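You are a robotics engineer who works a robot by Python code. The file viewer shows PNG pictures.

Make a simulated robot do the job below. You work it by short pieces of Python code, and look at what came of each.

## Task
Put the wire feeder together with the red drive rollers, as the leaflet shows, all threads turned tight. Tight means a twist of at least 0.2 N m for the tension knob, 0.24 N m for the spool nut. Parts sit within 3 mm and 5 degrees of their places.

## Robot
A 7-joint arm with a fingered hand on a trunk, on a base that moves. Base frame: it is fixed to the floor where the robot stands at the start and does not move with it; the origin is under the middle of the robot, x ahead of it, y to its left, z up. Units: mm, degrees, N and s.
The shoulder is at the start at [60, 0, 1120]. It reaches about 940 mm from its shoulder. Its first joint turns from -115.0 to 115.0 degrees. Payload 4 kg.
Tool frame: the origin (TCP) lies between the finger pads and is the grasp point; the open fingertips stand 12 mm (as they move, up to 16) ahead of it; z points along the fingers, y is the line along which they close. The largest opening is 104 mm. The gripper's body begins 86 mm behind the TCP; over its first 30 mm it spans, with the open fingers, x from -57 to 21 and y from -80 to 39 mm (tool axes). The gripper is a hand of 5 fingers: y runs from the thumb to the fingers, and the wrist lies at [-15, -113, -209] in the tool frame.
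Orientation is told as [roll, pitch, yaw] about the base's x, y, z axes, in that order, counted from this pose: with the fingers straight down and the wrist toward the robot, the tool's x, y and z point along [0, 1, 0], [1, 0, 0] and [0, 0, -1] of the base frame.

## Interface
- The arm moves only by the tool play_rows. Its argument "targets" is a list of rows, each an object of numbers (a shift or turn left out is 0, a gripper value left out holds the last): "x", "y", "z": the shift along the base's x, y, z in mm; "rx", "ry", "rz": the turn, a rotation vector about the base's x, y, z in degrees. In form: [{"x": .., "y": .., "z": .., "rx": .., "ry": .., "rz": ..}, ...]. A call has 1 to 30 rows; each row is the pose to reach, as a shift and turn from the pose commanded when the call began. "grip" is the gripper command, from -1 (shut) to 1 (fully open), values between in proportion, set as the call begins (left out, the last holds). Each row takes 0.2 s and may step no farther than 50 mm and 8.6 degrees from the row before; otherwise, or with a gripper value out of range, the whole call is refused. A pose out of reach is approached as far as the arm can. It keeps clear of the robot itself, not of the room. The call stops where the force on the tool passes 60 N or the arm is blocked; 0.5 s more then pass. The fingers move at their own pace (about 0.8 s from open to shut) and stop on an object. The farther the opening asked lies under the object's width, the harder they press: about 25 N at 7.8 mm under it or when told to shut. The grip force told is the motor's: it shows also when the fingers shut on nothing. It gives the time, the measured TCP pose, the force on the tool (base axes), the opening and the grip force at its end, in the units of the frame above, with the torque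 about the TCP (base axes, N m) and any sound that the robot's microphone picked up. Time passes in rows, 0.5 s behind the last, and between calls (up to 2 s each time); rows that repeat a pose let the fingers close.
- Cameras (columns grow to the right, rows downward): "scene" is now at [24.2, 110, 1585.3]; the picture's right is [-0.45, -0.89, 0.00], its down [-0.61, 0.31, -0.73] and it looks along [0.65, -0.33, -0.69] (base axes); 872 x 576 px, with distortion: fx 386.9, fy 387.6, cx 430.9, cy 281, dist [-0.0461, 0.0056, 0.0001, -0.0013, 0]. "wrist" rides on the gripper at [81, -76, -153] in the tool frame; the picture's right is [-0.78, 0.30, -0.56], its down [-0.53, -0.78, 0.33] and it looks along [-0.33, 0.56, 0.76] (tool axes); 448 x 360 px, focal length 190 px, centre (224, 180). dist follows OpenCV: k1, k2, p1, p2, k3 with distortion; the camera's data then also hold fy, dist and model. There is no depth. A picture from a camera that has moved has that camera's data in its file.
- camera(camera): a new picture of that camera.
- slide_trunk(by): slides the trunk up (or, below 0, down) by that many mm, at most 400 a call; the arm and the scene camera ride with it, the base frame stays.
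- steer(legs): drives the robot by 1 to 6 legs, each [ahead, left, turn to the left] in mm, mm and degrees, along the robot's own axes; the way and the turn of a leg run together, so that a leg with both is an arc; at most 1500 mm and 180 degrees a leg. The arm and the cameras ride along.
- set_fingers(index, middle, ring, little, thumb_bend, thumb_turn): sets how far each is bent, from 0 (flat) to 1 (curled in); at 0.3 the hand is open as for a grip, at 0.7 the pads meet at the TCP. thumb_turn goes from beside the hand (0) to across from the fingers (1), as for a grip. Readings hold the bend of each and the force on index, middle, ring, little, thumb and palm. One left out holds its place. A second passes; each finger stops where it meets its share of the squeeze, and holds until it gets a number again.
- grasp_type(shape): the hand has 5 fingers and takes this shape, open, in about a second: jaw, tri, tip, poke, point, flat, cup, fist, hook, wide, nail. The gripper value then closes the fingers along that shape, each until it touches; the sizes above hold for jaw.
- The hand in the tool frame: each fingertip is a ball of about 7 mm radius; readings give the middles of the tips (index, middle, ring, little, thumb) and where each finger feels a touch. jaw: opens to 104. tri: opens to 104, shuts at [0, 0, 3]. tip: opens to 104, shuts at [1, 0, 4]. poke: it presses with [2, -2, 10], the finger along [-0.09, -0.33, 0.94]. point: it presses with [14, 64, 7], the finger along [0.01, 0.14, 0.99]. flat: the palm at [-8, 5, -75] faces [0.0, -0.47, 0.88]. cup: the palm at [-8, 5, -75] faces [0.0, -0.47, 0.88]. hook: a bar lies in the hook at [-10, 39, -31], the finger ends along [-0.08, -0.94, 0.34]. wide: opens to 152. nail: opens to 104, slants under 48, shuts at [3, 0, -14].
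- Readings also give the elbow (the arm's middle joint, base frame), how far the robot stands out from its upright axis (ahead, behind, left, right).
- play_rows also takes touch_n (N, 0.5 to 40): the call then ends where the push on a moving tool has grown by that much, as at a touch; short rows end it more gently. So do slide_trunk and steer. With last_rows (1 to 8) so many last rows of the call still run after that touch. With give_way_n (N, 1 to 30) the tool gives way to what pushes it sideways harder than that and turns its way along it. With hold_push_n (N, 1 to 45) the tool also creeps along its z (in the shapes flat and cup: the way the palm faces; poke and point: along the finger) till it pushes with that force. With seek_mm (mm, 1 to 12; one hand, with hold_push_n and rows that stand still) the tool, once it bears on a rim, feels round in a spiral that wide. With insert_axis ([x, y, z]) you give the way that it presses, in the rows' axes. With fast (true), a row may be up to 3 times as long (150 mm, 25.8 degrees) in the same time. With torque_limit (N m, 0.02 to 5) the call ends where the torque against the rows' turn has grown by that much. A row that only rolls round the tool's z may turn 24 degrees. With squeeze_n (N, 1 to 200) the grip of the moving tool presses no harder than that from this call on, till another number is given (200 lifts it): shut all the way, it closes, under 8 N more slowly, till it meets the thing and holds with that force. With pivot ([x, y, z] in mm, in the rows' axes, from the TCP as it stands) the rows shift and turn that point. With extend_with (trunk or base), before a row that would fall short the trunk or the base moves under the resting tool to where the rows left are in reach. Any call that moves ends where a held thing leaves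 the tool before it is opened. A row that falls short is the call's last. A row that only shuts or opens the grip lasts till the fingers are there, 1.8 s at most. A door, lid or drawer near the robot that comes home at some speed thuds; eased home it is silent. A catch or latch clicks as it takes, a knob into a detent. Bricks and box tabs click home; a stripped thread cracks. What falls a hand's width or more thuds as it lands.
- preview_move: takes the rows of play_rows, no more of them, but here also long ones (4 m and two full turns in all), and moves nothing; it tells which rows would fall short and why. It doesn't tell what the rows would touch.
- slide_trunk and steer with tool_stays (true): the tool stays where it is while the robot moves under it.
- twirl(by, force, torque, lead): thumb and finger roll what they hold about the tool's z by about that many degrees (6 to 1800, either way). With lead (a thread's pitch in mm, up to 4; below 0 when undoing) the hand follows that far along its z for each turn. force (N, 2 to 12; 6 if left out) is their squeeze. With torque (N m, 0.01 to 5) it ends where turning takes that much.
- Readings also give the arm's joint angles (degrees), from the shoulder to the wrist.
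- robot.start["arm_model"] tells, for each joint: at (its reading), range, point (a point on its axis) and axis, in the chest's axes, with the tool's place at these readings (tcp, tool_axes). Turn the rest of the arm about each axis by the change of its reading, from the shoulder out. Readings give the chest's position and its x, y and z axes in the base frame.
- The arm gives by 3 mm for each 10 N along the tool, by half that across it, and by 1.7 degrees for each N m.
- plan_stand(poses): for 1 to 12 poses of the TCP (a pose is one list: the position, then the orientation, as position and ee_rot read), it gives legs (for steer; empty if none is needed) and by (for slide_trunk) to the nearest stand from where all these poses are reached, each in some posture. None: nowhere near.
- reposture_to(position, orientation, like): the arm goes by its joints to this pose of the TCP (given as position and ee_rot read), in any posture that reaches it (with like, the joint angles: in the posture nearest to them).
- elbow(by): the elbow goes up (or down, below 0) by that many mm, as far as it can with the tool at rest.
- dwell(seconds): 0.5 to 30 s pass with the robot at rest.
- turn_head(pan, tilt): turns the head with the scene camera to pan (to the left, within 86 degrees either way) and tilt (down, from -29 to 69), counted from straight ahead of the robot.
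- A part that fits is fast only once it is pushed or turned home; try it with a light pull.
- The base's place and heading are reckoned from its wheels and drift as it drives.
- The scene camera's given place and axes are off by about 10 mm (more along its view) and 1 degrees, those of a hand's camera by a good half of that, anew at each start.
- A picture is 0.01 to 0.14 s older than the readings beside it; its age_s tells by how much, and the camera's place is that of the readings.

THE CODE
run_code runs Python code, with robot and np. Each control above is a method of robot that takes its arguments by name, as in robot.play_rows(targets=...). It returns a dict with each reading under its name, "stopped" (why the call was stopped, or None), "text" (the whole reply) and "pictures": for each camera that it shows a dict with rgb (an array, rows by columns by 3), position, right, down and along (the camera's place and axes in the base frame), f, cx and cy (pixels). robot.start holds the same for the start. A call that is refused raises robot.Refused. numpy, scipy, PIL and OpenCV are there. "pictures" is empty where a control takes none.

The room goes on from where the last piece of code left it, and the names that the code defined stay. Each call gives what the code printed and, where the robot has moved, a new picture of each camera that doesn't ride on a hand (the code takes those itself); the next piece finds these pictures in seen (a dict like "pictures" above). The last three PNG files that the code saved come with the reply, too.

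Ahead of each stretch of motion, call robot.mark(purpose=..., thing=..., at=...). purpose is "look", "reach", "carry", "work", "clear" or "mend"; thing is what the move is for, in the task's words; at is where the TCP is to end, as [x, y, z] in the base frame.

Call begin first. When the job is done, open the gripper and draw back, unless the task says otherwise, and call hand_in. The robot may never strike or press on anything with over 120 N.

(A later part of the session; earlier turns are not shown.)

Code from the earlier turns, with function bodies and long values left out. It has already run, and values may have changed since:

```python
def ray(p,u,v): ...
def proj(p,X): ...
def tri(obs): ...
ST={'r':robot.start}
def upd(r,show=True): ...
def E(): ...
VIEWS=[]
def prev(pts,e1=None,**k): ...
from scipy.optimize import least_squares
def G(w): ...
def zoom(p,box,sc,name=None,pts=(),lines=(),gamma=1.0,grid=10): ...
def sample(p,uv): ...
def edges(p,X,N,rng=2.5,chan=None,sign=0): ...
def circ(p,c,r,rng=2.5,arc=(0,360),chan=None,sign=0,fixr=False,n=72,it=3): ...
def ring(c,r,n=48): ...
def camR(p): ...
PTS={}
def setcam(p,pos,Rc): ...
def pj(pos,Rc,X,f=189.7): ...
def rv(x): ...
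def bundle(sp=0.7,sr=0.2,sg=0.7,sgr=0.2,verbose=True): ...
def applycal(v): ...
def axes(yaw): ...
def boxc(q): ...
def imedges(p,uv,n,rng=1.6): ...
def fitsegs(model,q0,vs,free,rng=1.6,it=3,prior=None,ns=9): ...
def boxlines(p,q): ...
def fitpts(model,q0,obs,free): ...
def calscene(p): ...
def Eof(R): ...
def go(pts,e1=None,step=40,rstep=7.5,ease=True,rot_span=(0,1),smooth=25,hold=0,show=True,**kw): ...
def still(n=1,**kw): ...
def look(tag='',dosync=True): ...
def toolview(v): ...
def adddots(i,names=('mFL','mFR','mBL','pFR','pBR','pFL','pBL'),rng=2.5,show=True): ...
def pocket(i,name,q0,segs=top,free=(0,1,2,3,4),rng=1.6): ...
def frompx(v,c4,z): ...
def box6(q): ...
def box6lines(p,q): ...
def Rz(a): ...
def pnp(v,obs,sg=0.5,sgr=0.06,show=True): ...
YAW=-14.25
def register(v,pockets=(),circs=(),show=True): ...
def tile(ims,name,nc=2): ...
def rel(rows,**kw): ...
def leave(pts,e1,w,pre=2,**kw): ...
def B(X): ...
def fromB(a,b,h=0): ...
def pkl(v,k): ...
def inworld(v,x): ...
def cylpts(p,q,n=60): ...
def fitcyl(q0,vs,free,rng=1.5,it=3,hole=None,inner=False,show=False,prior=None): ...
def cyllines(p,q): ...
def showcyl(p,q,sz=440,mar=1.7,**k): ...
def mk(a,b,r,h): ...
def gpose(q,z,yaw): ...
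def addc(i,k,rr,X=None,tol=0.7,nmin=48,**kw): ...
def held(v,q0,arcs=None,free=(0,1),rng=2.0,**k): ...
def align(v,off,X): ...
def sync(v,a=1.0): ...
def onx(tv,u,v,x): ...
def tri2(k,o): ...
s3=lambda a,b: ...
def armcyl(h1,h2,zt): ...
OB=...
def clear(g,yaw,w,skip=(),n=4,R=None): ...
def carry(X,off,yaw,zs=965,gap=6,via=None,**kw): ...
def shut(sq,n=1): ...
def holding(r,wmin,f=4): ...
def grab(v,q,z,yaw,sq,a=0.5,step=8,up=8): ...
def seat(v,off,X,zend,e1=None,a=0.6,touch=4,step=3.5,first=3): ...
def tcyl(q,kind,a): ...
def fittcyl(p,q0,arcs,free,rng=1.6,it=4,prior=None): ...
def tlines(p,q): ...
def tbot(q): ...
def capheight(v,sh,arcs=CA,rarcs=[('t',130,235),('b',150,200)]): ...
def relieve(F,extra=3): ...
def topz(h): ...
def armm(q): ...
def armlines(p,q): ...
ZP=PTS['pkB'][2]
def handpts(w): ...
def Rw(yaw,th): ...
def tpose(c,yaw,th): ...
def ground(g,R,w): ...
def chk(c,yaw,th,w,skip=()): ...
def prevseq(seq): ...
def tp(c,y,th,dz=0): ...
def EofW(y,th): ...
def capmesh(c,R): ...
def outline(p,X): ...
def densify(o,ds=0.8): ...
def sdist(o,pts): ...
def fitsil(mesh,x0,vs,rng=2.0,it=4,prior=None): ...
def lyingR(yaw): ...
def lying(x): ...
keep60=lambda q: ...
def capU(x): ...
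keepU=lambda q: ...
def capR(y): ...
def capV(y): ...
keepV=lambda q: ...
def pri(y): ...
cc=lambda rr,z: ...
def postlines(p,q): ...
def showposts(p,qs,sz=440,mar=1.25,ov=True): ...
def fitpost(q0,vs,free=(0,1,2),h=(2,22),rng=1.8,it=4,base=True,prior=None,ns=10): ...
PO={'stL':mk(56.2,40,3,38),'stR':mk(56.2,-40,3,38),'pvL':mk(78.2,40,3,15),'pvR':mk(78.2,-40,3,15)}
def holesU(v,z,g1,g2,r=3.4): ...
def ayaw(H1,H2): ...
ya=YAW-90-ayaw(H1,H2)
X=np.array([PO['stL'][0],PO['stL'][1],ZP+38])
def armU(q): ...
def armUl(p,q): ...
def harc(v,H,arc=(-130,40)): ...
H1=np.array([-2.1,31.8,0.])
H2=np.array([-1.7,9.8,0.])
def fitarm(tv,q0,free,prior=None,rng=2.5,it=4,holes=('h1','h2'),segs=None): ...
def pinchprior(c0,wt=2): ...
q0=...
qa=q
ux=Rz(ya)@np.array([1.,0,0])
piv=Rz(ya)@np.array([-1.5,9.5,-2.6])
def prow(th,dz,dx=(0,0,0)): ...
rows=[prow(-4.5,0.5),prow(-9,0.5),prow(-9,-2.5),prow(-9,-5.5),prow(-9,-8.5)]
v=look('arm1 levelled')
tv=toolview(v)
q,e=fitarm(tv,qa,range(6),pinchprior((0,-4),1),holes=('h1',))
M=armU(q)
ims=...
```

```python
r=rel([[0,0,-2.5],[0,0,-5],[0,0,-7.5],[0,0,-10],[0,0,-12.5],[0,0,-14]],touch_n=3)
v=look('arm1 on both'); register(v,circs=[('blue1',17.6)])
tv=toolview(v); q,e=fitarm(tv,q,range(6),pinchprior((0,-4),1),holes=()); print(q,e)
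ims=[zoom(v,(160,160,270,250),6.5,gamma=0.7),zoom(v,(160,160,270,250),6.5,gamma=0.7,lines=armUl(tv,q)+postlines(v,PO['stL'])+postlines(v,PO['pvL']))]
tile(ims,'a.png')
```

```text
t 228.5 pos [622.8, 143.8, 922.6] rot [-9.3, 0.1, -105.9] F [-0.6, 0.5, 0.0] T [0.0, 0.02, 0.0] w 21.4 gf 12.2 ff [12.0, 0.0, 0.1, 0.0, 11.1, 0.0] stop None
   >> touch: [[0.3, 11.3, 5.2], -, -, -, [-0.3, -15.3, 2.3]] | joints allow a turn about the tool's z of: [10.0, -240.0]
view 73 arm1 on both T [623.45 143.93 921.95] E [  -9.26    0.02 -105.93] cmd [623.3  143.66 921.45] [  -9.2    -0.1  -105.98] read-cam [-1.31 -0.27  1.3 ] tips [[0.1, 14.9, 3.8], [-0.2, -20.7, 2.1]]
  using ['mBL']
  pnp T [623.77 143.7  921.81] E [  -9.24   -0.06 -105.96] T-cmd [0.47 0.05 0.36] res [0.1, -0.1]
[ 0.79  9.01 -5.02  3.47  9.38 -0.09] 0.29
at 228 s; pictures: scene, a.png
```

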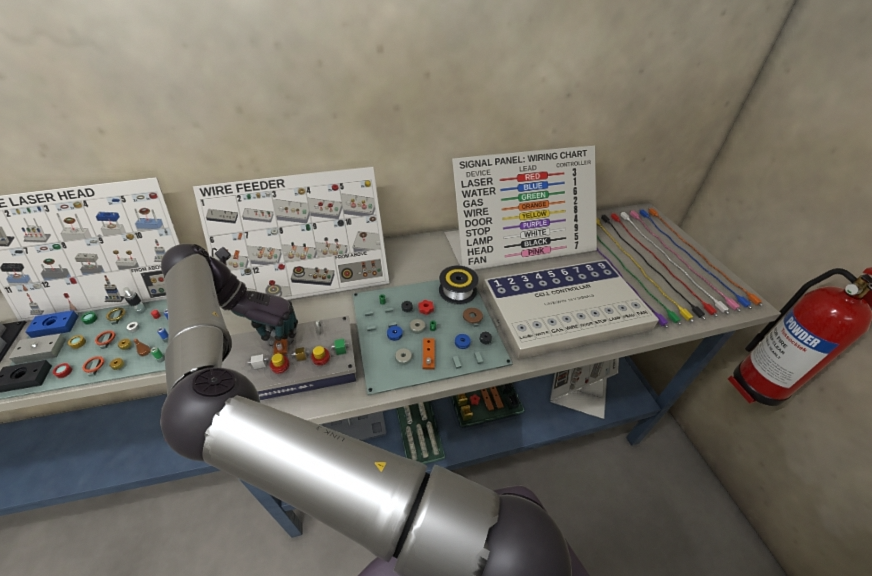

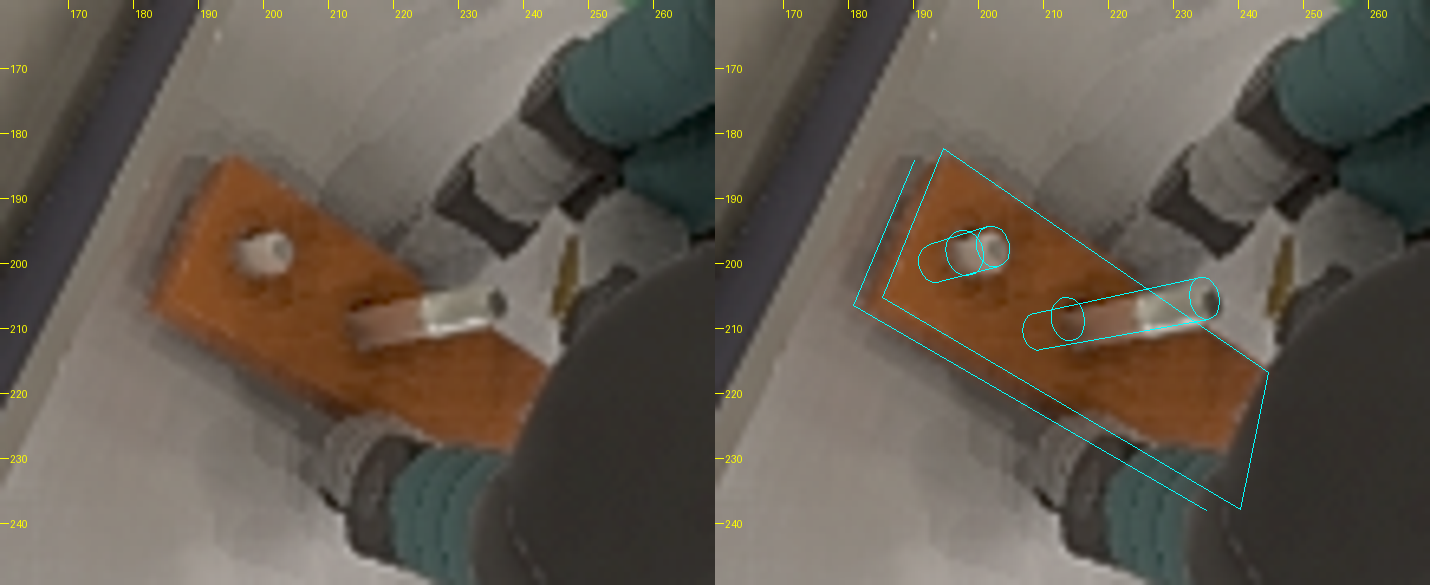

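```python
OB['armL']=armcyl(fromB(78.2,40),fromB(56.2,40),ZP+8)
h1,h2=PTS['a2h1'],PTS['a2h2']; d2=(h2-h1); d2[2]=0; d2/=np.linalg.norm(d2); y2=np.degrees(np.arctan2(-d2[1],-d2[0])); print(y2)
g2=h1+30*d2; g2[2]=878
print(g2,clear(g2,y2-90,42,skip=('arm2',),n=6))
c=ST['C']
print(prevseq([(c+[0,0,55],Rz(ya)),(g2+[0,0,80],Rz(y2-90)),(g2-[0,0,14],Rz(y2-90)),(g2+[0,0,90],Rz(y2-90)),(fromB(48,-40,60),Rz(YAW-90)),(fromB(48,-40,0),Rz(YAW-90))]))
print(ST['r']['joint angles'],[j['range'] for j in robot.start['arm_model']['joints']] if 'joints' in robot.start['arm_model'] else robot.start['arm_model'])
```

```text
-28.129479007665914
[ 481.5  -135.41  878.  ] [(0.3, 'grey1', 'thumb'), (18.6, 'ribsp1', 'index'), (23.2, 'blue2', 'index'), (43.1, 'blue1', 'thumb'), (48.9, 'grey2', 'thumb'), (52.1, 'ribsp2', 'index')]
every row is in reach
fingertips at the last pose, as now bent (base frame): [[601.0, 52.0, 907.0], [597.0, 72.0, 969.0], [582.0, 78.0, 976.0], [570.0, 81.0, 981.0], [610.0, 86.0, 909.0]]
[-40.3, 81.3, -68.8, 39.7, 35.6, 103.3, 104.4] {'at': [49.92, 4.23, -8.61, 90.51, 34.32, 67.78, -66.71], 'range': [[-112.0, 112.0], [-18.0, 155.0], [-147.0, 147.0], [2.0, 152.0], [-164.0, 164.0], [-115.0, 115.0], [-172.0, 172.0]], 'point': [[59.4, 0.1, -99.9], [59.4, 0.1, 0.1], [64.3, -5.8, 104.9], [75.8, -19.6, 349.2], [134.0, -114.8, 340.1], [257.8, -317.2, 320.7], [299.9, -317.2, 264.8]], 'axis': [[0.0006, -0.0001, -1.0], [0.7651, 0.6439, 0.0003], [0.047, -0.0564, 0.9973], [0.8527, 0.5223, -0.0106], [0.5199, -0.8503, -0.0814], [0.7333, 0.3954, 0.5531], [0.6022, -0.0002, -0.7983]], 'slides': [False, False, False, False, False, False, False], 'tcp': [371.4, -302.3, 111.5], 'tool_axes': [[0.0001, 1.0, -0.0002], [1.0, -0.0001, 0.0005], [0.0005, -0.0002, -1.0]]}
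at 228 s; pictures: scene
```

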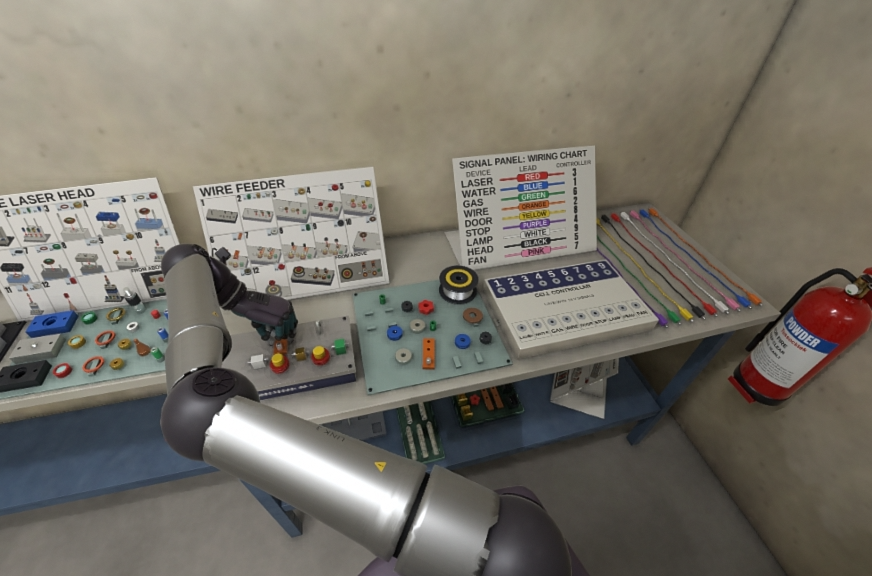

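```python
robot.mark(purpose='clear',thing='first orange arm',at=[float(c[0]),float(c[1]),975.])
yb=y2-90
g2=h1+28*d2; g2[2]=915
robot.mark(purpose='reach',thing='second orange arm',at=[float(g2[0]),float(g2[1]),878.])
r=leave([[c[0],c[1],980],[g2[0]+20,g2[1]+45,975],[g2[0],g2[1],915]],[0,0,yb],42,pre=2,rot_span=(0.12,0.8))
r=upd(robot.grasp_type(shape='nail'))
print(r['fingertips'],r['bend'])
v=look('hover arm2 nail open')
zoom(v,(0,0,448,360),2.5,'a.png',grid=20)
ps=robot.camera(camera='scene')['pictures']['scene']
zoom(ps,(220,290,380,400),6,'b.png')
```

```text
t 233.5 pos [483.4, -134.9, 916.4] rot [0.0, 0.1, -118.4] F [-0.1, -0.6, -0.5] T [0.0, -0.02, 0.01] w 42.1 gf 0.0 ff [0.1, 0.0, 0.0, 0.1, 0.0, 0.0] stop None
   >> joints allow a turn about the tool's z of: [110.0, -320.0]
t 234.4 pos [483.3, -134.4, 916.3] rot [0.0, 0.0, -118.4] F [-0.1, 0.6, -0.2] T [-0.02, 0.03, 0.03] w 103.5 gf 0.1 ff [0.0, 0.0, 0.0, 0.0, 0.1, 0.0] stop None
[[-0.7, 57.9, 1.2], [-8.8, -4.1, -47.5], [-24.9, -7.7, -55.8], [-35.7, -7.1, -61.5], [0.8, -59.4, 1.5]] [0.3, 0.93, 0.95, 0.96, 0.33, 0.97]
view 74 hover arm2 nail open T [ 483.31 -135.02  916.47] E [   0.04    0.   -118.36] cmd [ 483.26 -136.35  915.  ] [   0.      0.   -118.13] read-cam [-0.01  1.24 -0.34] tips [[-0.7, 57.9, 1.2], [0.8, -59.4, 1.5]]
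at 234 s; pictures: scene, a.png, b.png
```

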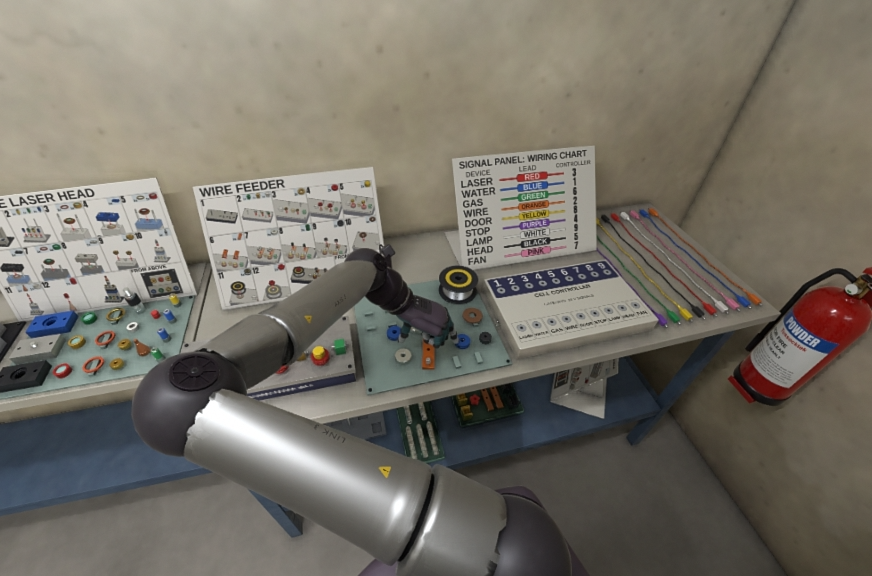

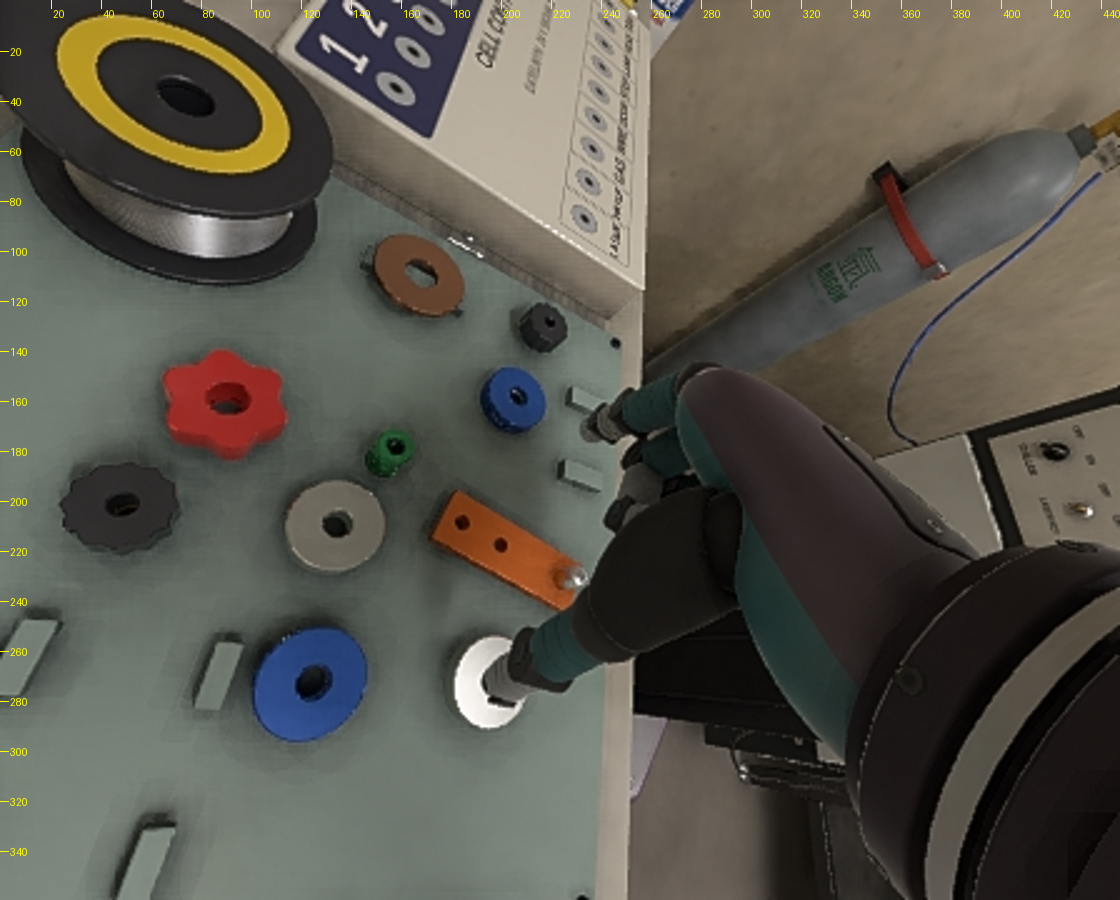

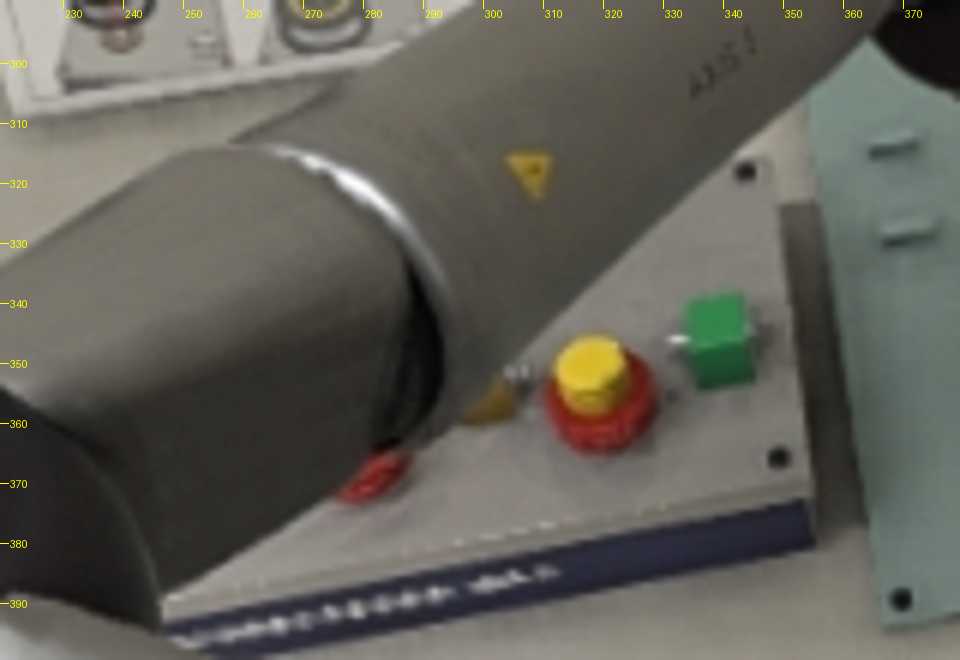

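```python
V74=v
register(v,circs=[('a2h1',3.5),('a2h2',3.5),('blue1',17.6),('grey2',17.6),('k1h',3.3),('k2h',3.3)])
sync(v,0.6)
r=go([[g2[0],g2[1],897]],[0,0,yb],step=6,grip=G(36),hold=2)
print(r['fingertips'],r['bend'])
v=look('arm2 nail 36'); register(v,circs=[('a2h1',3.5),('a2h2',3.5),('blue1',17.6),('grey2',17.6),('k1h',3.3),('k2h',3.3)])
tv=toolview(v)
zoom(v,(160,150,290,290),7,'a.png',grid=10,gamma=0.7,pts=proj(tv,tv['tipsU']))
```

```text
using ['a2h1', 'a2h2', 'blue1', 'grey2', 'k1h', 'k2h']
  pnp T [ 483.86 -136.29  916.21] E [   0.09    0.   -118.32] T-cmd [0.59 0.06 1.21] res [-0.1, -0.4, 0.0, -0.5, -0.2, -0.1, 0.1, 0.0, 0.0, 0.2, -0.0, 0.3]
t 236.2 pos [482.5, -135.1, 899.0] rot [0.0, 0.0, -118.4] F [-0.4, 0.3, 0.1] T [-0.01, 0.0, 0.02] w 39.0 gf 0.0 ff [0.0, 0.0, 0.0, 0.0, 0.0, 0.0] stop None
   >> mean force: [0.01, 0.12, -0.1] | joints allow a turn about the tool's z of: [110.0, -320.0]
[[2.5, 24.2, -14.2], [-9.0, -4.0, -48.3], [-25.5, -7.6, -56.1], [-35.7, -7.1, -61.5], [1.1, -26.0, -13.6]] [0.68, 0.93, 0.95, 0.96, 0.44, 1.0]
view 75 arm2 nail 36 T [ 482.93 -135.7   898.55] E [   0.05    0.02 -118.37] cmd [ 483.26 -136.35  897.  ] [   0.      0.   -118.13] read-cam [-0.86  1.19  0.9 ] tips [[2.5, 24.2, -14.2], [1.1, -26.0, -13.6]]
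  using ['a2h1', 'a2h2', 'blue1', 'grey2', 'k1h', 'k2h']
  pnp T [ 483.29 -136.81  897.9 ] E [   0.08    0.02 -118.35] T-cmd [ 0.02 -0.46  0.9 ] res [0.0, -0.3, 0.0, -0.6, -0.3, 0.1, -0.0, 0.1, 0.2, 0.0, -0.1, 0.1]
at 236 s; pictures: scene, a.png
```

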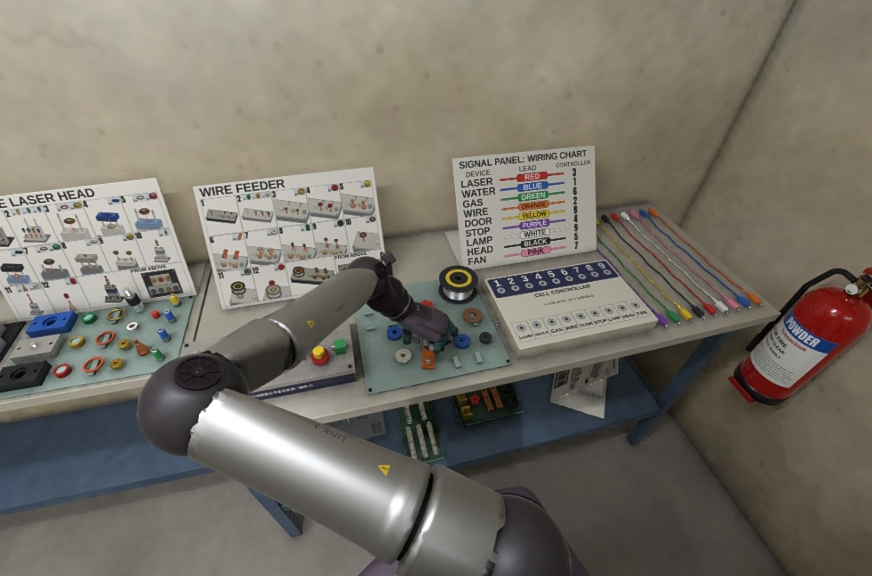

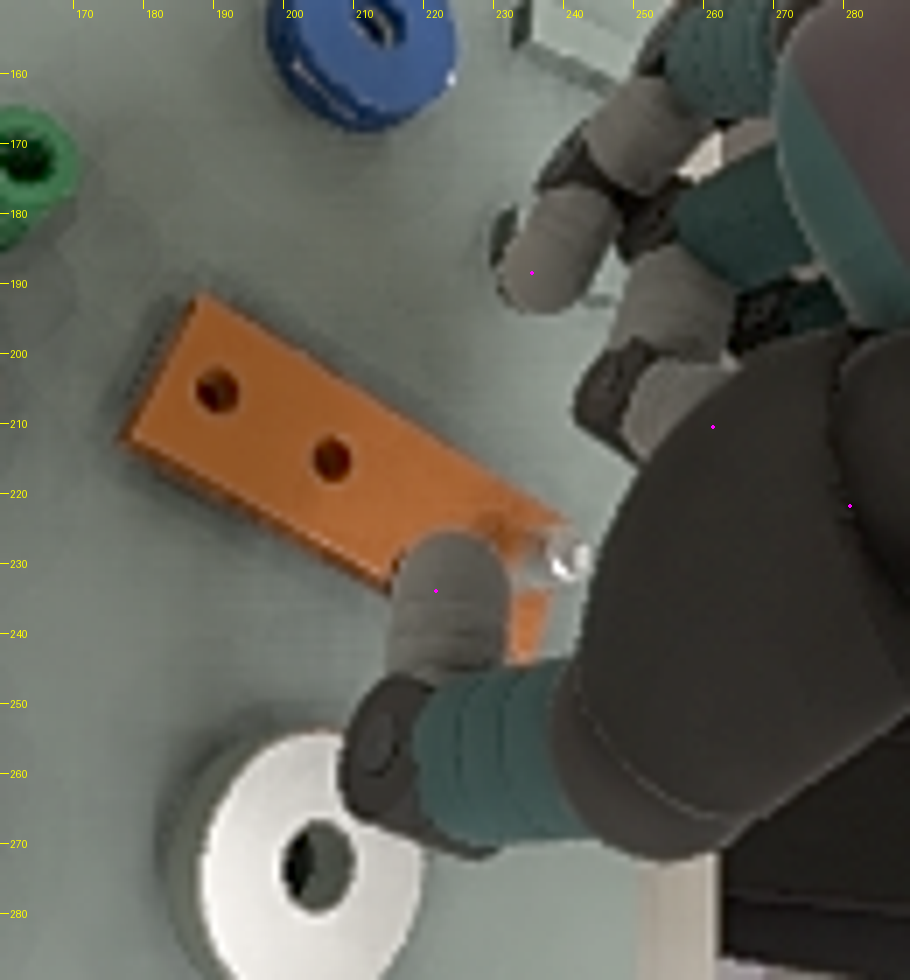

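```python
def onUy(tv,u,vv,y):
    d=ray(tv,u,vv); d=d[1] if isinstance(d,tuple) else d
    t=(y-tv['position'][1])/d[1]; return tv['position']+t*d
for nm,(u,vv,y) in {'thumb tip':(222,234,1.1),'thumb mid':(224,243,1),'thumb IP':(219,257,1),'idx tip':(235.5,188.5,2.5),'idx DIP':(244,174,3),'idx PIP':(258,160,4),'idx nail':(230.5,184,2.5),'mid DIP':(248,206,-9),'mid PIP':(254,184,-9)}.items(): print(nm,onUy(tv,u,vv,y))
# pin of arm 2 from two views
print(tri([(VIEWS[74],228.5,231.3),(VIEWS[75],240.7,229.7)]) if False else '')
qp=[*(h1+61*d2)[:2],5,887.7,873.7]
tile([showposts(VIEWS[i],[np.array(qp)],sz=450,mar=2) for i in (74,75,55,51)],'a.png')
```

```text
thumb tip [-26.13   1.1   14.06]
thumb mid [-35.15   1.    21.94]
thumb IP [-46.98   1.    20.89]
idx tip [24.21  2.5  14.13]
idx DIP [39.85  3.   22.81]
idx PIP [48.45  4.   42.68]
idx nail [35.84  2.5  -0.33]
mid DIP [ 5.79 -9.   27.69]
mid PIP [32.44 -9.   27.97]
at 236 s; pictures: a.png
```

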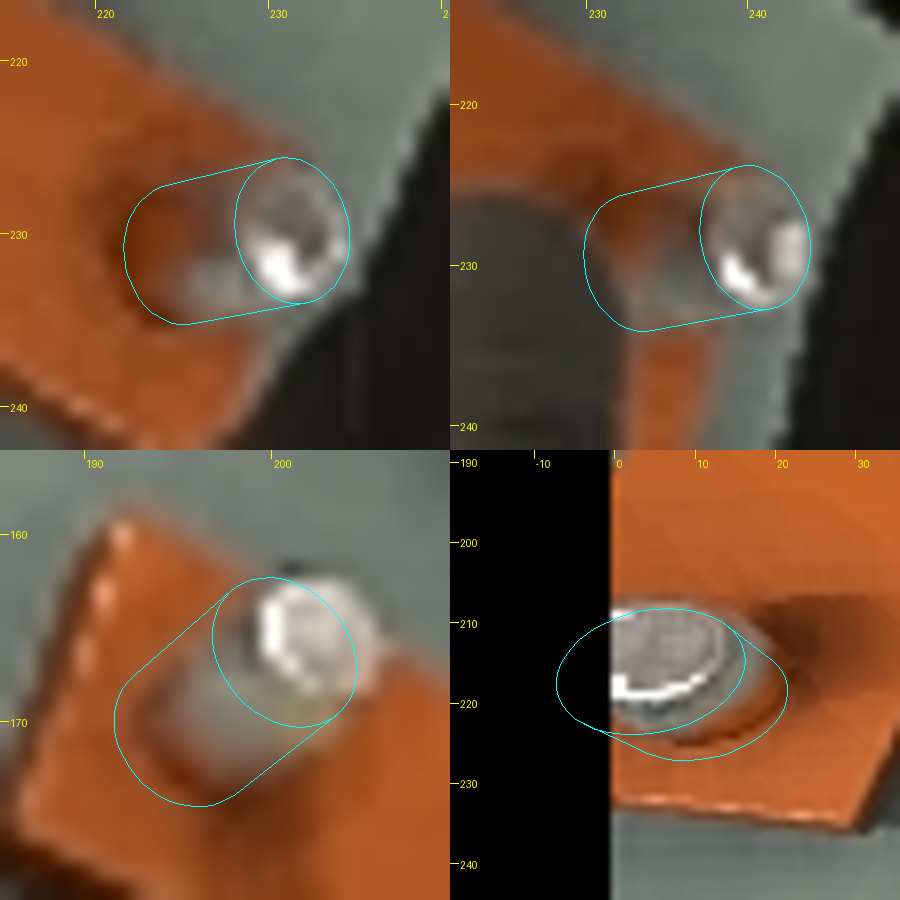

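```python
yg=yb-5
gg=h1+25*d2+Rz(yb)@np.array([2.8,0,0])
sync(v,0.6)
r=go([[gg[0],gg[1],884],[gg[0],gg[1],857]],[0,0,yg],step=4.5,ease=False,smooth=3,rot_span=(0,0.35),touch_n=2.5)
v=look('nails on mat'); register(v,circs=[('a2h1',3.5),('a2h2',3.5),('blue1',17.6),('grey2',17.6),('k1h',3.3),('k2h',3.3)])
tv=toolview(v)
zoom(v,(170,160,290,290),7,'a.png',grid=10,gamma=0.7,pts=proj(tv,tv['tipsU']),lines=[proj(v,ring(PTS['grey1'],17.7))])
```

```text
t 238.9 pos [485.1, -140.2, 862.9] rot [0.0, 0.2, -123.0] F [0.4, -0.4, -0.6] T [0.01, -0.02, 0.0] w 34.8 gf 0.0 ff [0.0, 0.1, 0.1, 0.1, 0.0, 0.0] stop stopped in row 10: the force on the tool changed by as much as was asked; the commanded pose now lies on the row's line, as far along as the tool got
   >> joints allow a turn about the tool's z of: [110.0, -130.0] | stopped in row 10: the force on the tool changed by as much as was asked; the commanded pose now lies on the row's line, as far along as the tool got
view 76 nails on mat T [ 484.92 -140.06  862.99] E [  -0.01    0.18 -122.94] cmd [ 485.1 -140.2  862.9] [   0.     0.2 -123. ] read-cam [ 0.36 -0.29 -0.17] tips [[2.1, 25.0, -13.6], [1.5, -25.6, -15.2]]
  using ['a2h1', 'a2h2', 'blue1', 'grey2', 'k1h', 'k2h']
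  pnp T [ 484.6  -141.01  862.87] E [   0.      0.15 -122.89] T-cmd [-0.5  -0.81 -0.03] res [-0.2, -0.2, -0.2, -0.5, -0.2, 0.6, 0.1, 0.1, 0.2, -0.1, -0.1, -0.0]
at 239 s; pictures: scene, a.png
```

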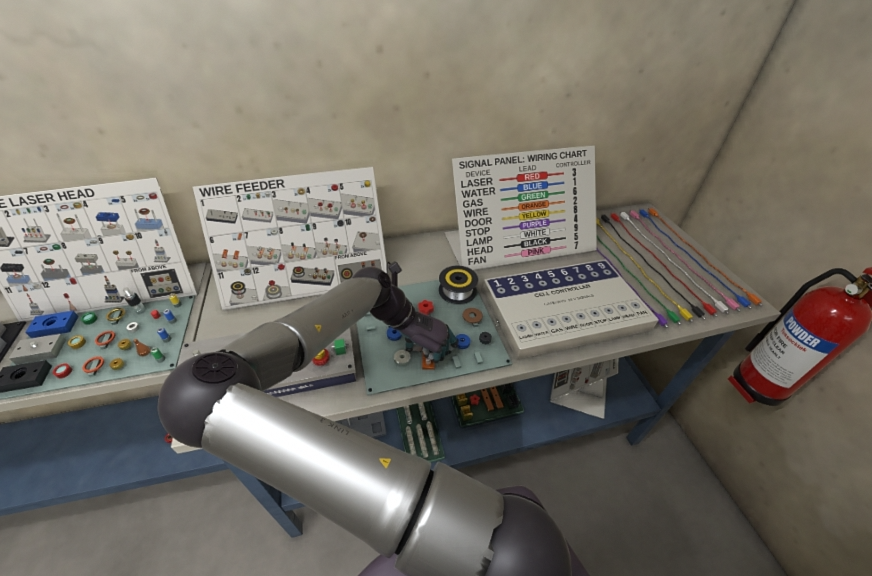

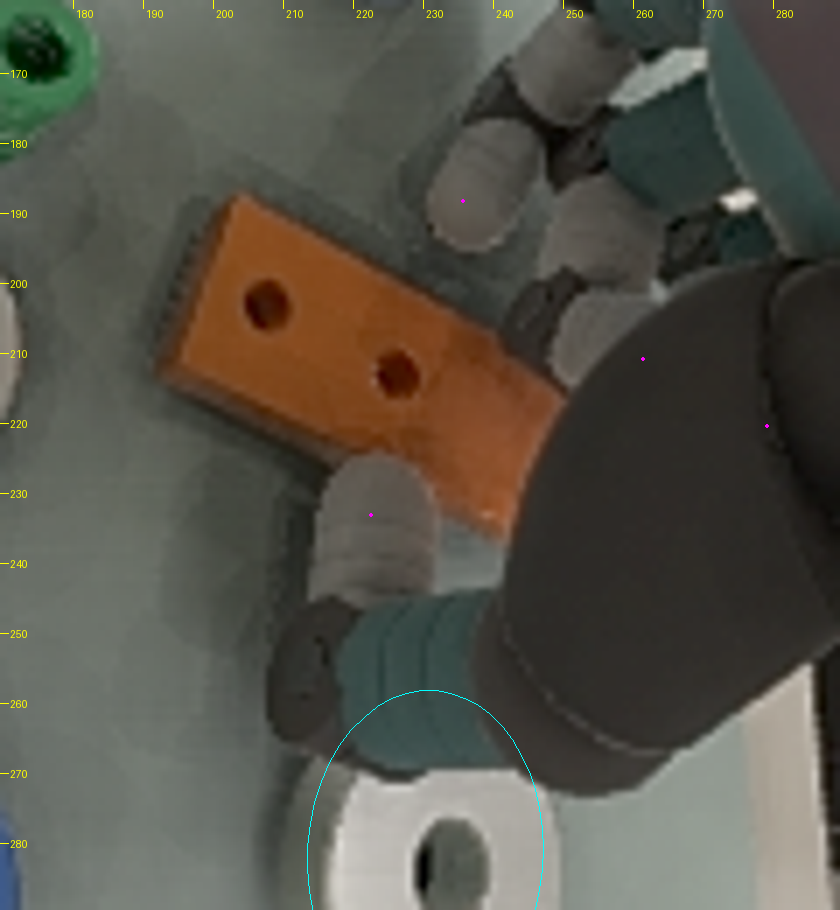

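```python
r=still(4,hold_push_n=3)
print(r['fingertips'])
v=look('nails pressed'); register(v,circs=[('a2h1',3.5),('a2h2',3.5),('blue1',17.6),('grey2',17.6),('k1h',3.3),('k2h',3.3)])
tv=toolview(v)
zoom(v,(170,160,290,310),6,'a.png',grid=10,gamma=0.7,pts=proj(tv,tv['tipsU']),lines=[proj(v,ring(PTS['grey1'],17.7))])
```

```text
t 240.0 pos [484.1, -139.5, 860.2] rot [0.0, 0.2, -123.0] F [1.2, -0.2, 0.0] T [-0.02, 0.0, -0.04] w 34.8 gf 0.1 ff [0.5, 0.0, 0.1, 0.0, 0.4, 0.1] stop None
   >> mean force: [-0.17, -0.14, 0.18] | touch: [[4.0, 21.0, -5.6], -, -, -, [-8.0, -51.6, -16.6]] | joints allow a turn about the tool's z of: [110.0, -130.0]
[[2.1, 25.0, -13.6], [-9.8, -3.7, -47.5], [-24.7, -6.4, -54.6], [-35.7, -7.1, -61.5], [1.5, -25.6, -15.2]]
view 77 nails pressed T [ 484.01 -139.54  859.75] E [   0.01    0.14 -122.97] cmd [ 484.1 -139.5  860.2] [   0.     0.2 -123. ] read-cam [0.18 0.08 0.9 ] tips [[2.1, 25.0, -13.6], [1.5, -25.6, -15.2]]
  using ['a2h1', 'a2h2', 'blue1', 'grey2', 'k1h', 'k2h']
  pnp T [ 483.99 -140.9   859.33] E [   0.04    0.09 -122.93] T-cmd [-0.11 -1.4  -0.87] res [-0.2, -0.3, -0.2, -0.5, -0.1, 0.6, 0.1, 0.1, 0.2, -0.2, -0.2, -0.0]
at 240 s; pictures: scene, a.png
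```

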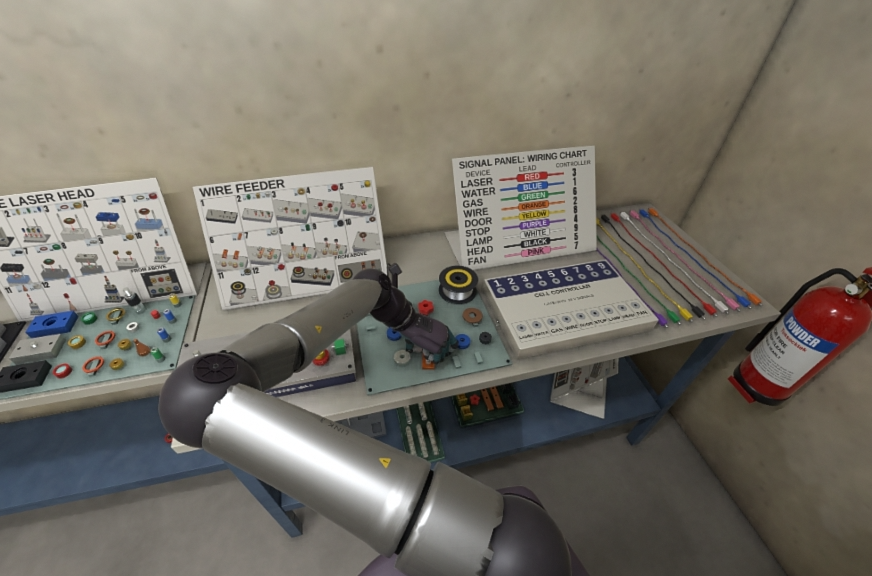

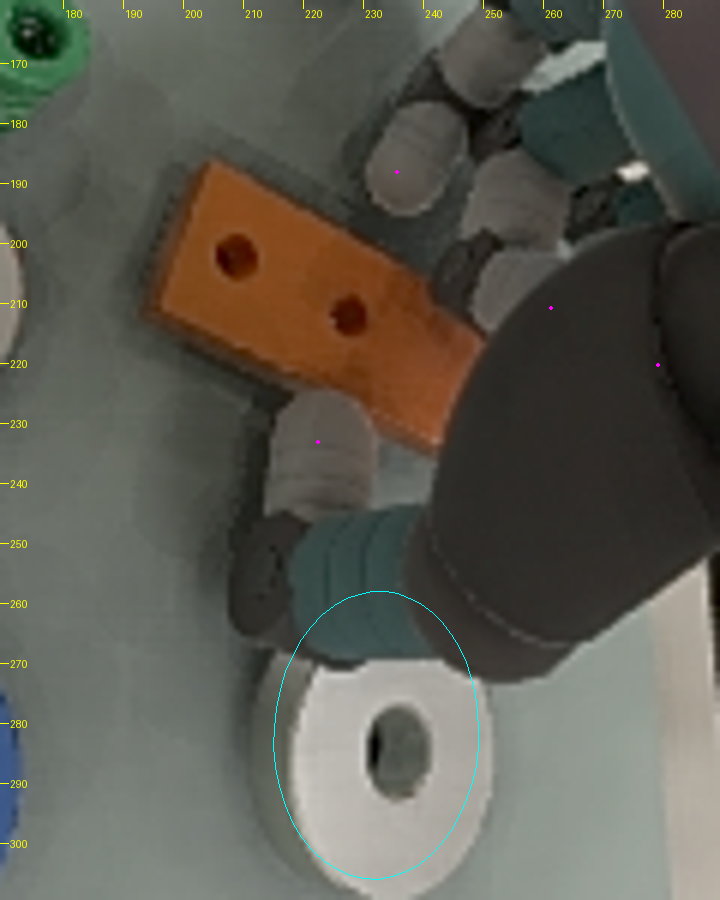

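```python
r=still(3,grip=-1,squeeze_n=6,hold_push_n=3)
if r['gripper_force']<3.5: r=still(4,grip=-1,squeeze_n=6,hold_push_n=3)
print(r['fingertips'])
v=look('arm2 nailed'); register(v,circs=[('blue1',17.6),('grey2',17.6),('k1h',3.3),('k2h',3.3)])
tv=toolview(v)
zoom(v,(170,160,290,310),6,'a.png',grid=10,gamma=0.7,pts=proj(tv,tv['tipsU']),lines=[proj(v,ring(PTS['grey1'],17.7))])
```

```text
t 242.5 pos [483.4, -139.0, 860.2] rot [0.1, 0.2, -123.0] F [0.3, -0.6, 3.1] T [-0.02, 0.03, 0.01] w 21.1 gf 6.5 ff [8.0, 0.0, 0.0, 0.1, 7.0, 0.0] stop None
   >> mean force: [0.23, 0.15, 3.2] | touch: [[0.7, 11.7, -10.2], -, -, -, [2.3, -13.8, -13.9]] | joints allow a turn about the tool's z of: [110.0, -130.0]
[[2.8, 16.8, -14.3], [-9.0, -3.0, -59.4], [-25.1, -5.3, -65.6], [-37.5, -5.9, -70.2], [3.2, -19.4, -15.5]]
view 78 arm2 nailed T [ 484.39 -139.78  859.27] E [   0.11    0.15 -122.9 ] cmd [ 483.4 -139.   860.2] [   0.1    0.2 -123. ] read-cam [-1.98  1.55  1.85] tips [[2.8, 16.8, -14.3], [3.2, -19.4, -15.5]]
  using ['blue1', 'grey2', 'k1h', 'k2h']
  pnp T [ 484.17 -140.62  858.57] E [   0.09    0.11 -122.87] T-cmd [ 0.77 -1.62 -1.63] res [-0.1, 0.5, 0.0, -0.1, 0.3, -0.3, -0.1, 0.0]
at 242 s; pictures: scene, a.png
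```

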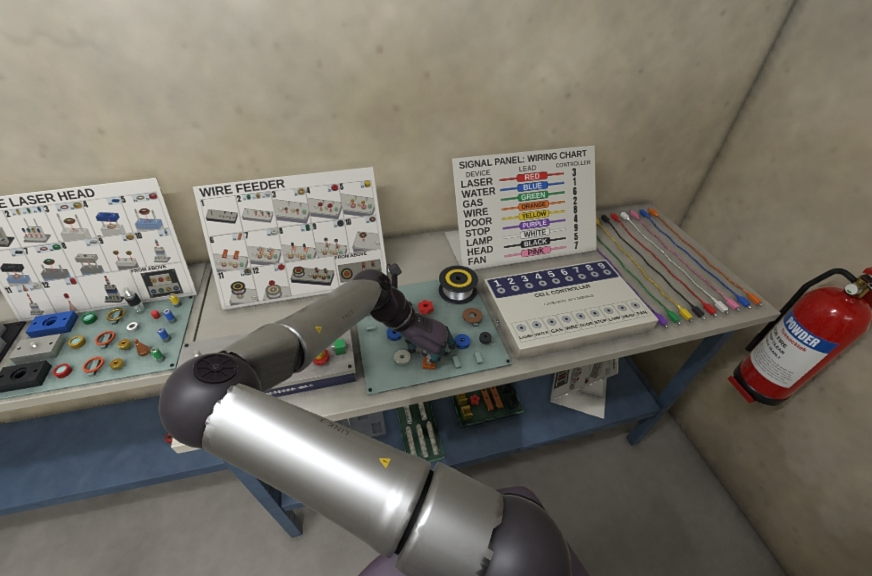

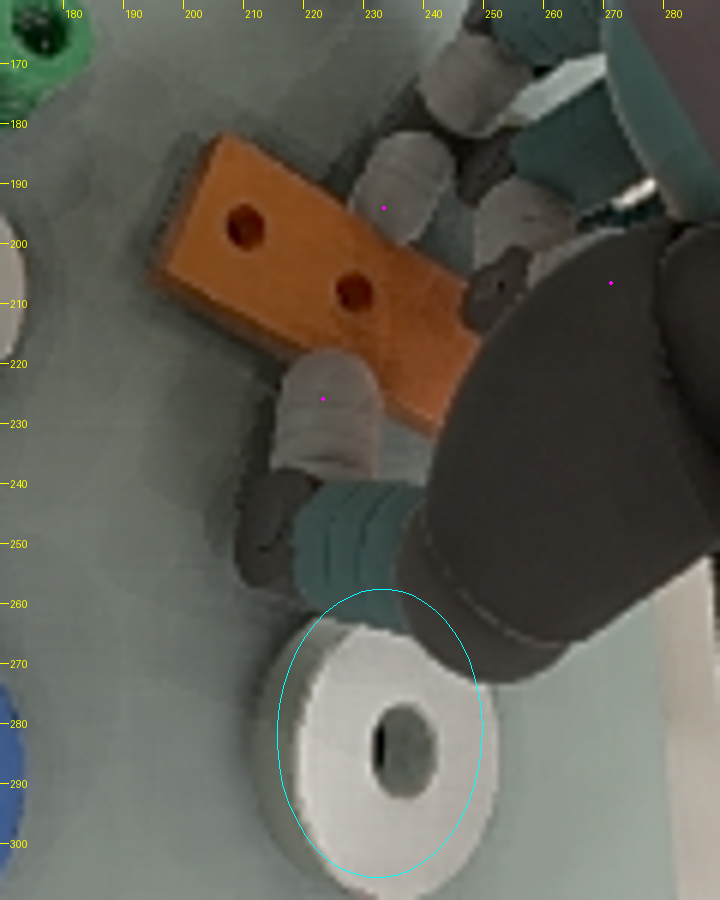

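```python
V78=v
tv=toolview(v); zt=873.7-v['T'][2]
q78,e=fitarm(tv,[-1,3,zt,3,0,0],(0,1,3),segs=[('tBR','tFR',0.03,0.28),('bBL','bFL',0.03,0.25),('bBL','bBR',0.1,0.9)]); print(q78,e)
OB.pop('arm2')
robot.mark(purpose='carry',thing='second orange arm',at=[float(a) for a in fromB(53,-40,-4)])
r=rel([[0,0,5],[0,0,13],[0,0,21]])
print(r['fingertips'])
v=look('arm2 lifted'); tv=toolview(v)
def pp(y0,z0,wt=1.5):
    def f(q):
        M=armU(q); c=M['h2']+M['R']@[0,y0,0]
        return [wt*(c[2]-z0),0.3*q[5]]
    return f
SG=[('tBR','tFR',0.03,0.28),('bBL','bFL',0.03,0.25),('bBL','bBR',0.1,0.9),('tBL','tBR',0.1,0.9)]
q,e=fitarm(tv,q78,range(6),pp(-q78[1]+3,zt),segs=SG); print(q,e)
tile([zoom(toolview(w),(185,170,265,240),9,gamma=0.7,lines=armUl(toolview(w),q78)) for w in (V78,v)],'a.png')
```

```text
[-0.53  3.34 15.13  1.54  0.    0.  ] 0.19
t 243.6 pos [485.6, -141.7, 878.9] rot [0.0, 0.2, -123.0] F [0.2, -0.2, -0.2] T [-0.01, 0.01, -0.01] w 20.9 gf 6.0 ff [5.7, 0.0, 0.0, 0.0, 5.8, 0.0] stop None
   >> touch: [[0.7, 11.3, -10.3], -, -, -, [3.8, -13.7, -13.0]] | joints allow a turn about the tool's z of: [110.0, -320.0]
[[3.1, 17.1, -12.8], [-8.1, -2.5, -58.7], [-25.0, -4.5, -66.2], [-37.5, -5.9, -70.2], [3.3, -19.3, -14.8]]
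view 79 arm2 lifted T [ 485.12 -141.03  878.54] E [   0.01    0.16 -122.96] cmd [ 483.4 -139.   881.2] [   0.1    0.2 -123. ] read-cam [ 0.97 -1.34  0.72] tips [[3.1, 17.1, -12.8], [3.3, -19.3, -14.8]]
[ 0.18  2.43 13.64  0.7   1.44  0.23] 0.15
at 244 s; pictures: scene, a.png
```

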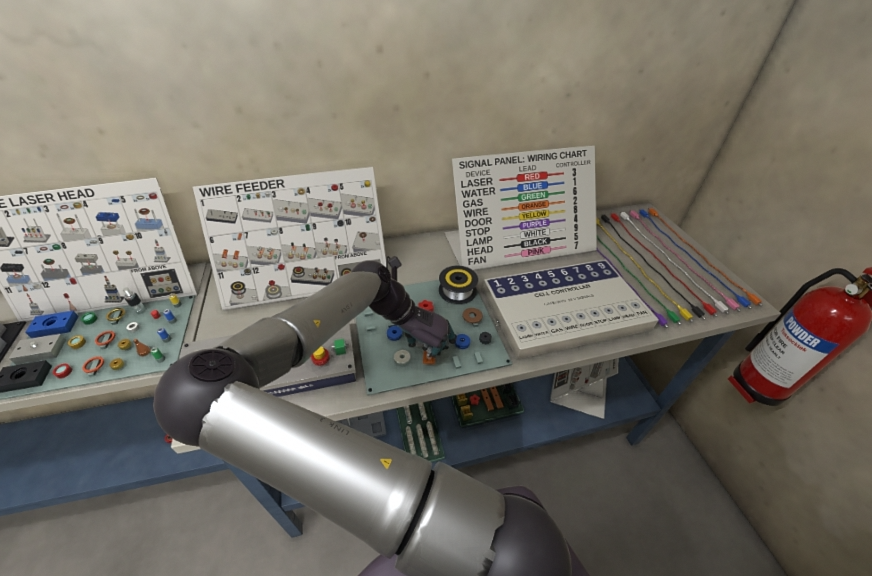

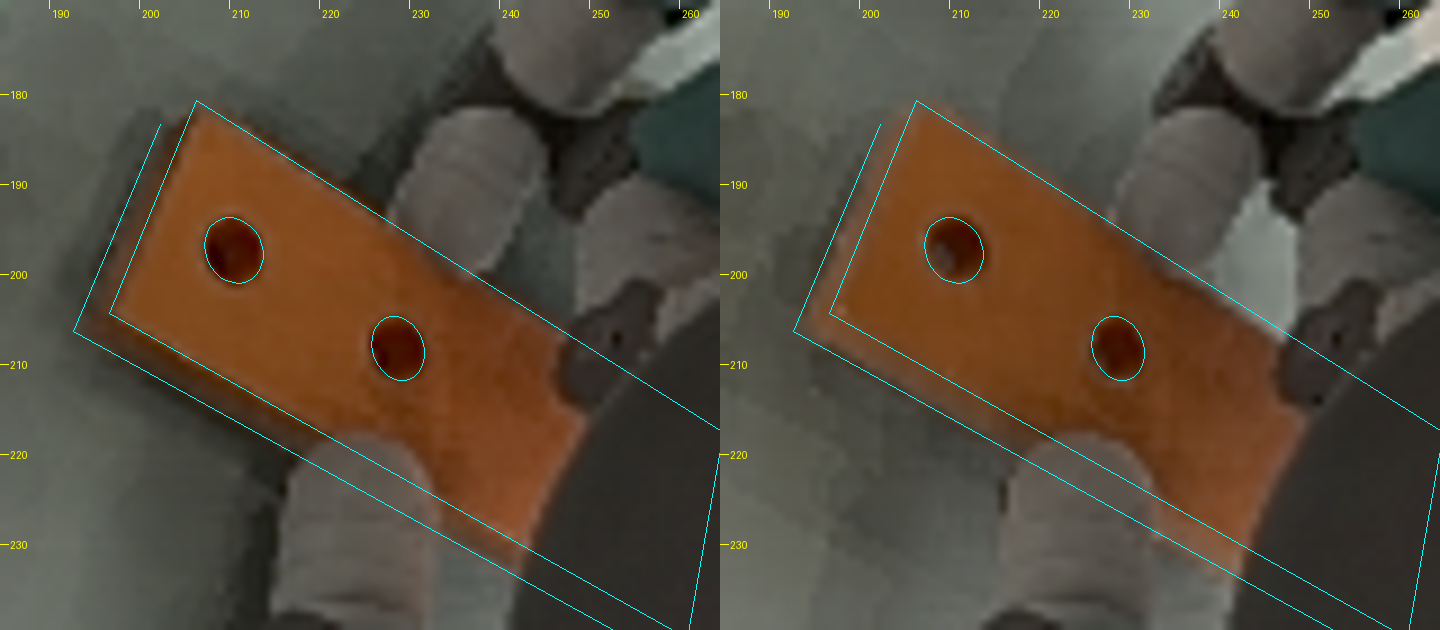

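```python
H2=np.array([-0.25,3.0,14.5]); ay=1.2
ya=YAW-90-ay
X=np.array([PO['stR'][0],PO['stR'][1],ZP+38]); off=H2+[0,0,-8]
ST['C']=np.array([484.8,-141.0,879.0])
r=carry(X,off,ya,zs=958,gap=5,step=32)
print(r['fingertips'])
v=look('arm2 over stud'); V80=v
register(v,circs=[('blue1',17.6),('grey2',17.6),('k1h',3.3)])
tv=toolview(v)
q,e=fitarm(tv,[*H2,ay,0,0],(0,1,3),segs=SG); print(q,e)
qq=fitarm(toolview(VIEWS[79]),[*H2,ay,0,0],(0,1,3),segs=SG); print(qq)
M=armU(q); print('h2',B(inworld(v,M['h2'])),'h1',B(inworld(v,M['h1'])))
ims=[zoom(v,(0,0,448,360),1.6,grid=20),zoom(v,(165,160,285,256),6,gamma=0.7,lines=armUl(tv,q)+postlines(v,PO['stR'])+postlines(v,PO['pvR']))]
tile(ims,'a.png')
```

```text
t 247.1 pos [610.9, 67.0, 946.6] rot [0.2, 0.2, -105.5] F [0.1, 0.8, -1.4] T [-0.01, -0.03, 0.0] w 20.9 gf 5.7 ff [5.7, 0.0, 0.1, 0.0, 5.7, 0.0] stop None
   >> touch: [[0.7, 12.4, -11.6], -, -, -, [2.2, -14.5, -13.0]] | joints allow a turn about the tool's z of: [70.0, -300.0]
[[3.1, 17.1, -12.8], [-8.1, -2.5, -58.7], [-25.0, -4.5, -66.2], [-37.5, -5.9, -70.2], [3.3, -19.3, -14.8]]
view 80 arm2 over stud T [610.07  66.76 945.69] E [   0.23    0.15 -105.48] cmd [610.18  65.46 946.19] [   0.      0.   -105.45] read-cam [1.65 0.48 1.82] tips [[3.1, 17.1, -12.8], [3.3, -19.3, -14.8]]
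  using ['mFR', 'mBL', 'pBR', 'blue1', 'k1h']
  pnp T [609.52  66.54 945.48] E [   0.24    0.11 -105.48] T-cmd [-0.67  1.08 -0.71] res [0.2, 0.2, -0.3, 0.0, 0.1, -0.1, 0.2, -0.1, -0.0, -0.0]
[-0.5   2.7  14.5  -0.42  0.    0.  ] 0.2
(array([-0.24,  2.62, 14.5 ,  0.08,  0.  ,  0.  ]), 0.18)
h2 [ 54.94 -38.89  50.3 ] h1 [ 76.93 -39.52  50.39]
at 247 s; pictures: scene, a.png
```

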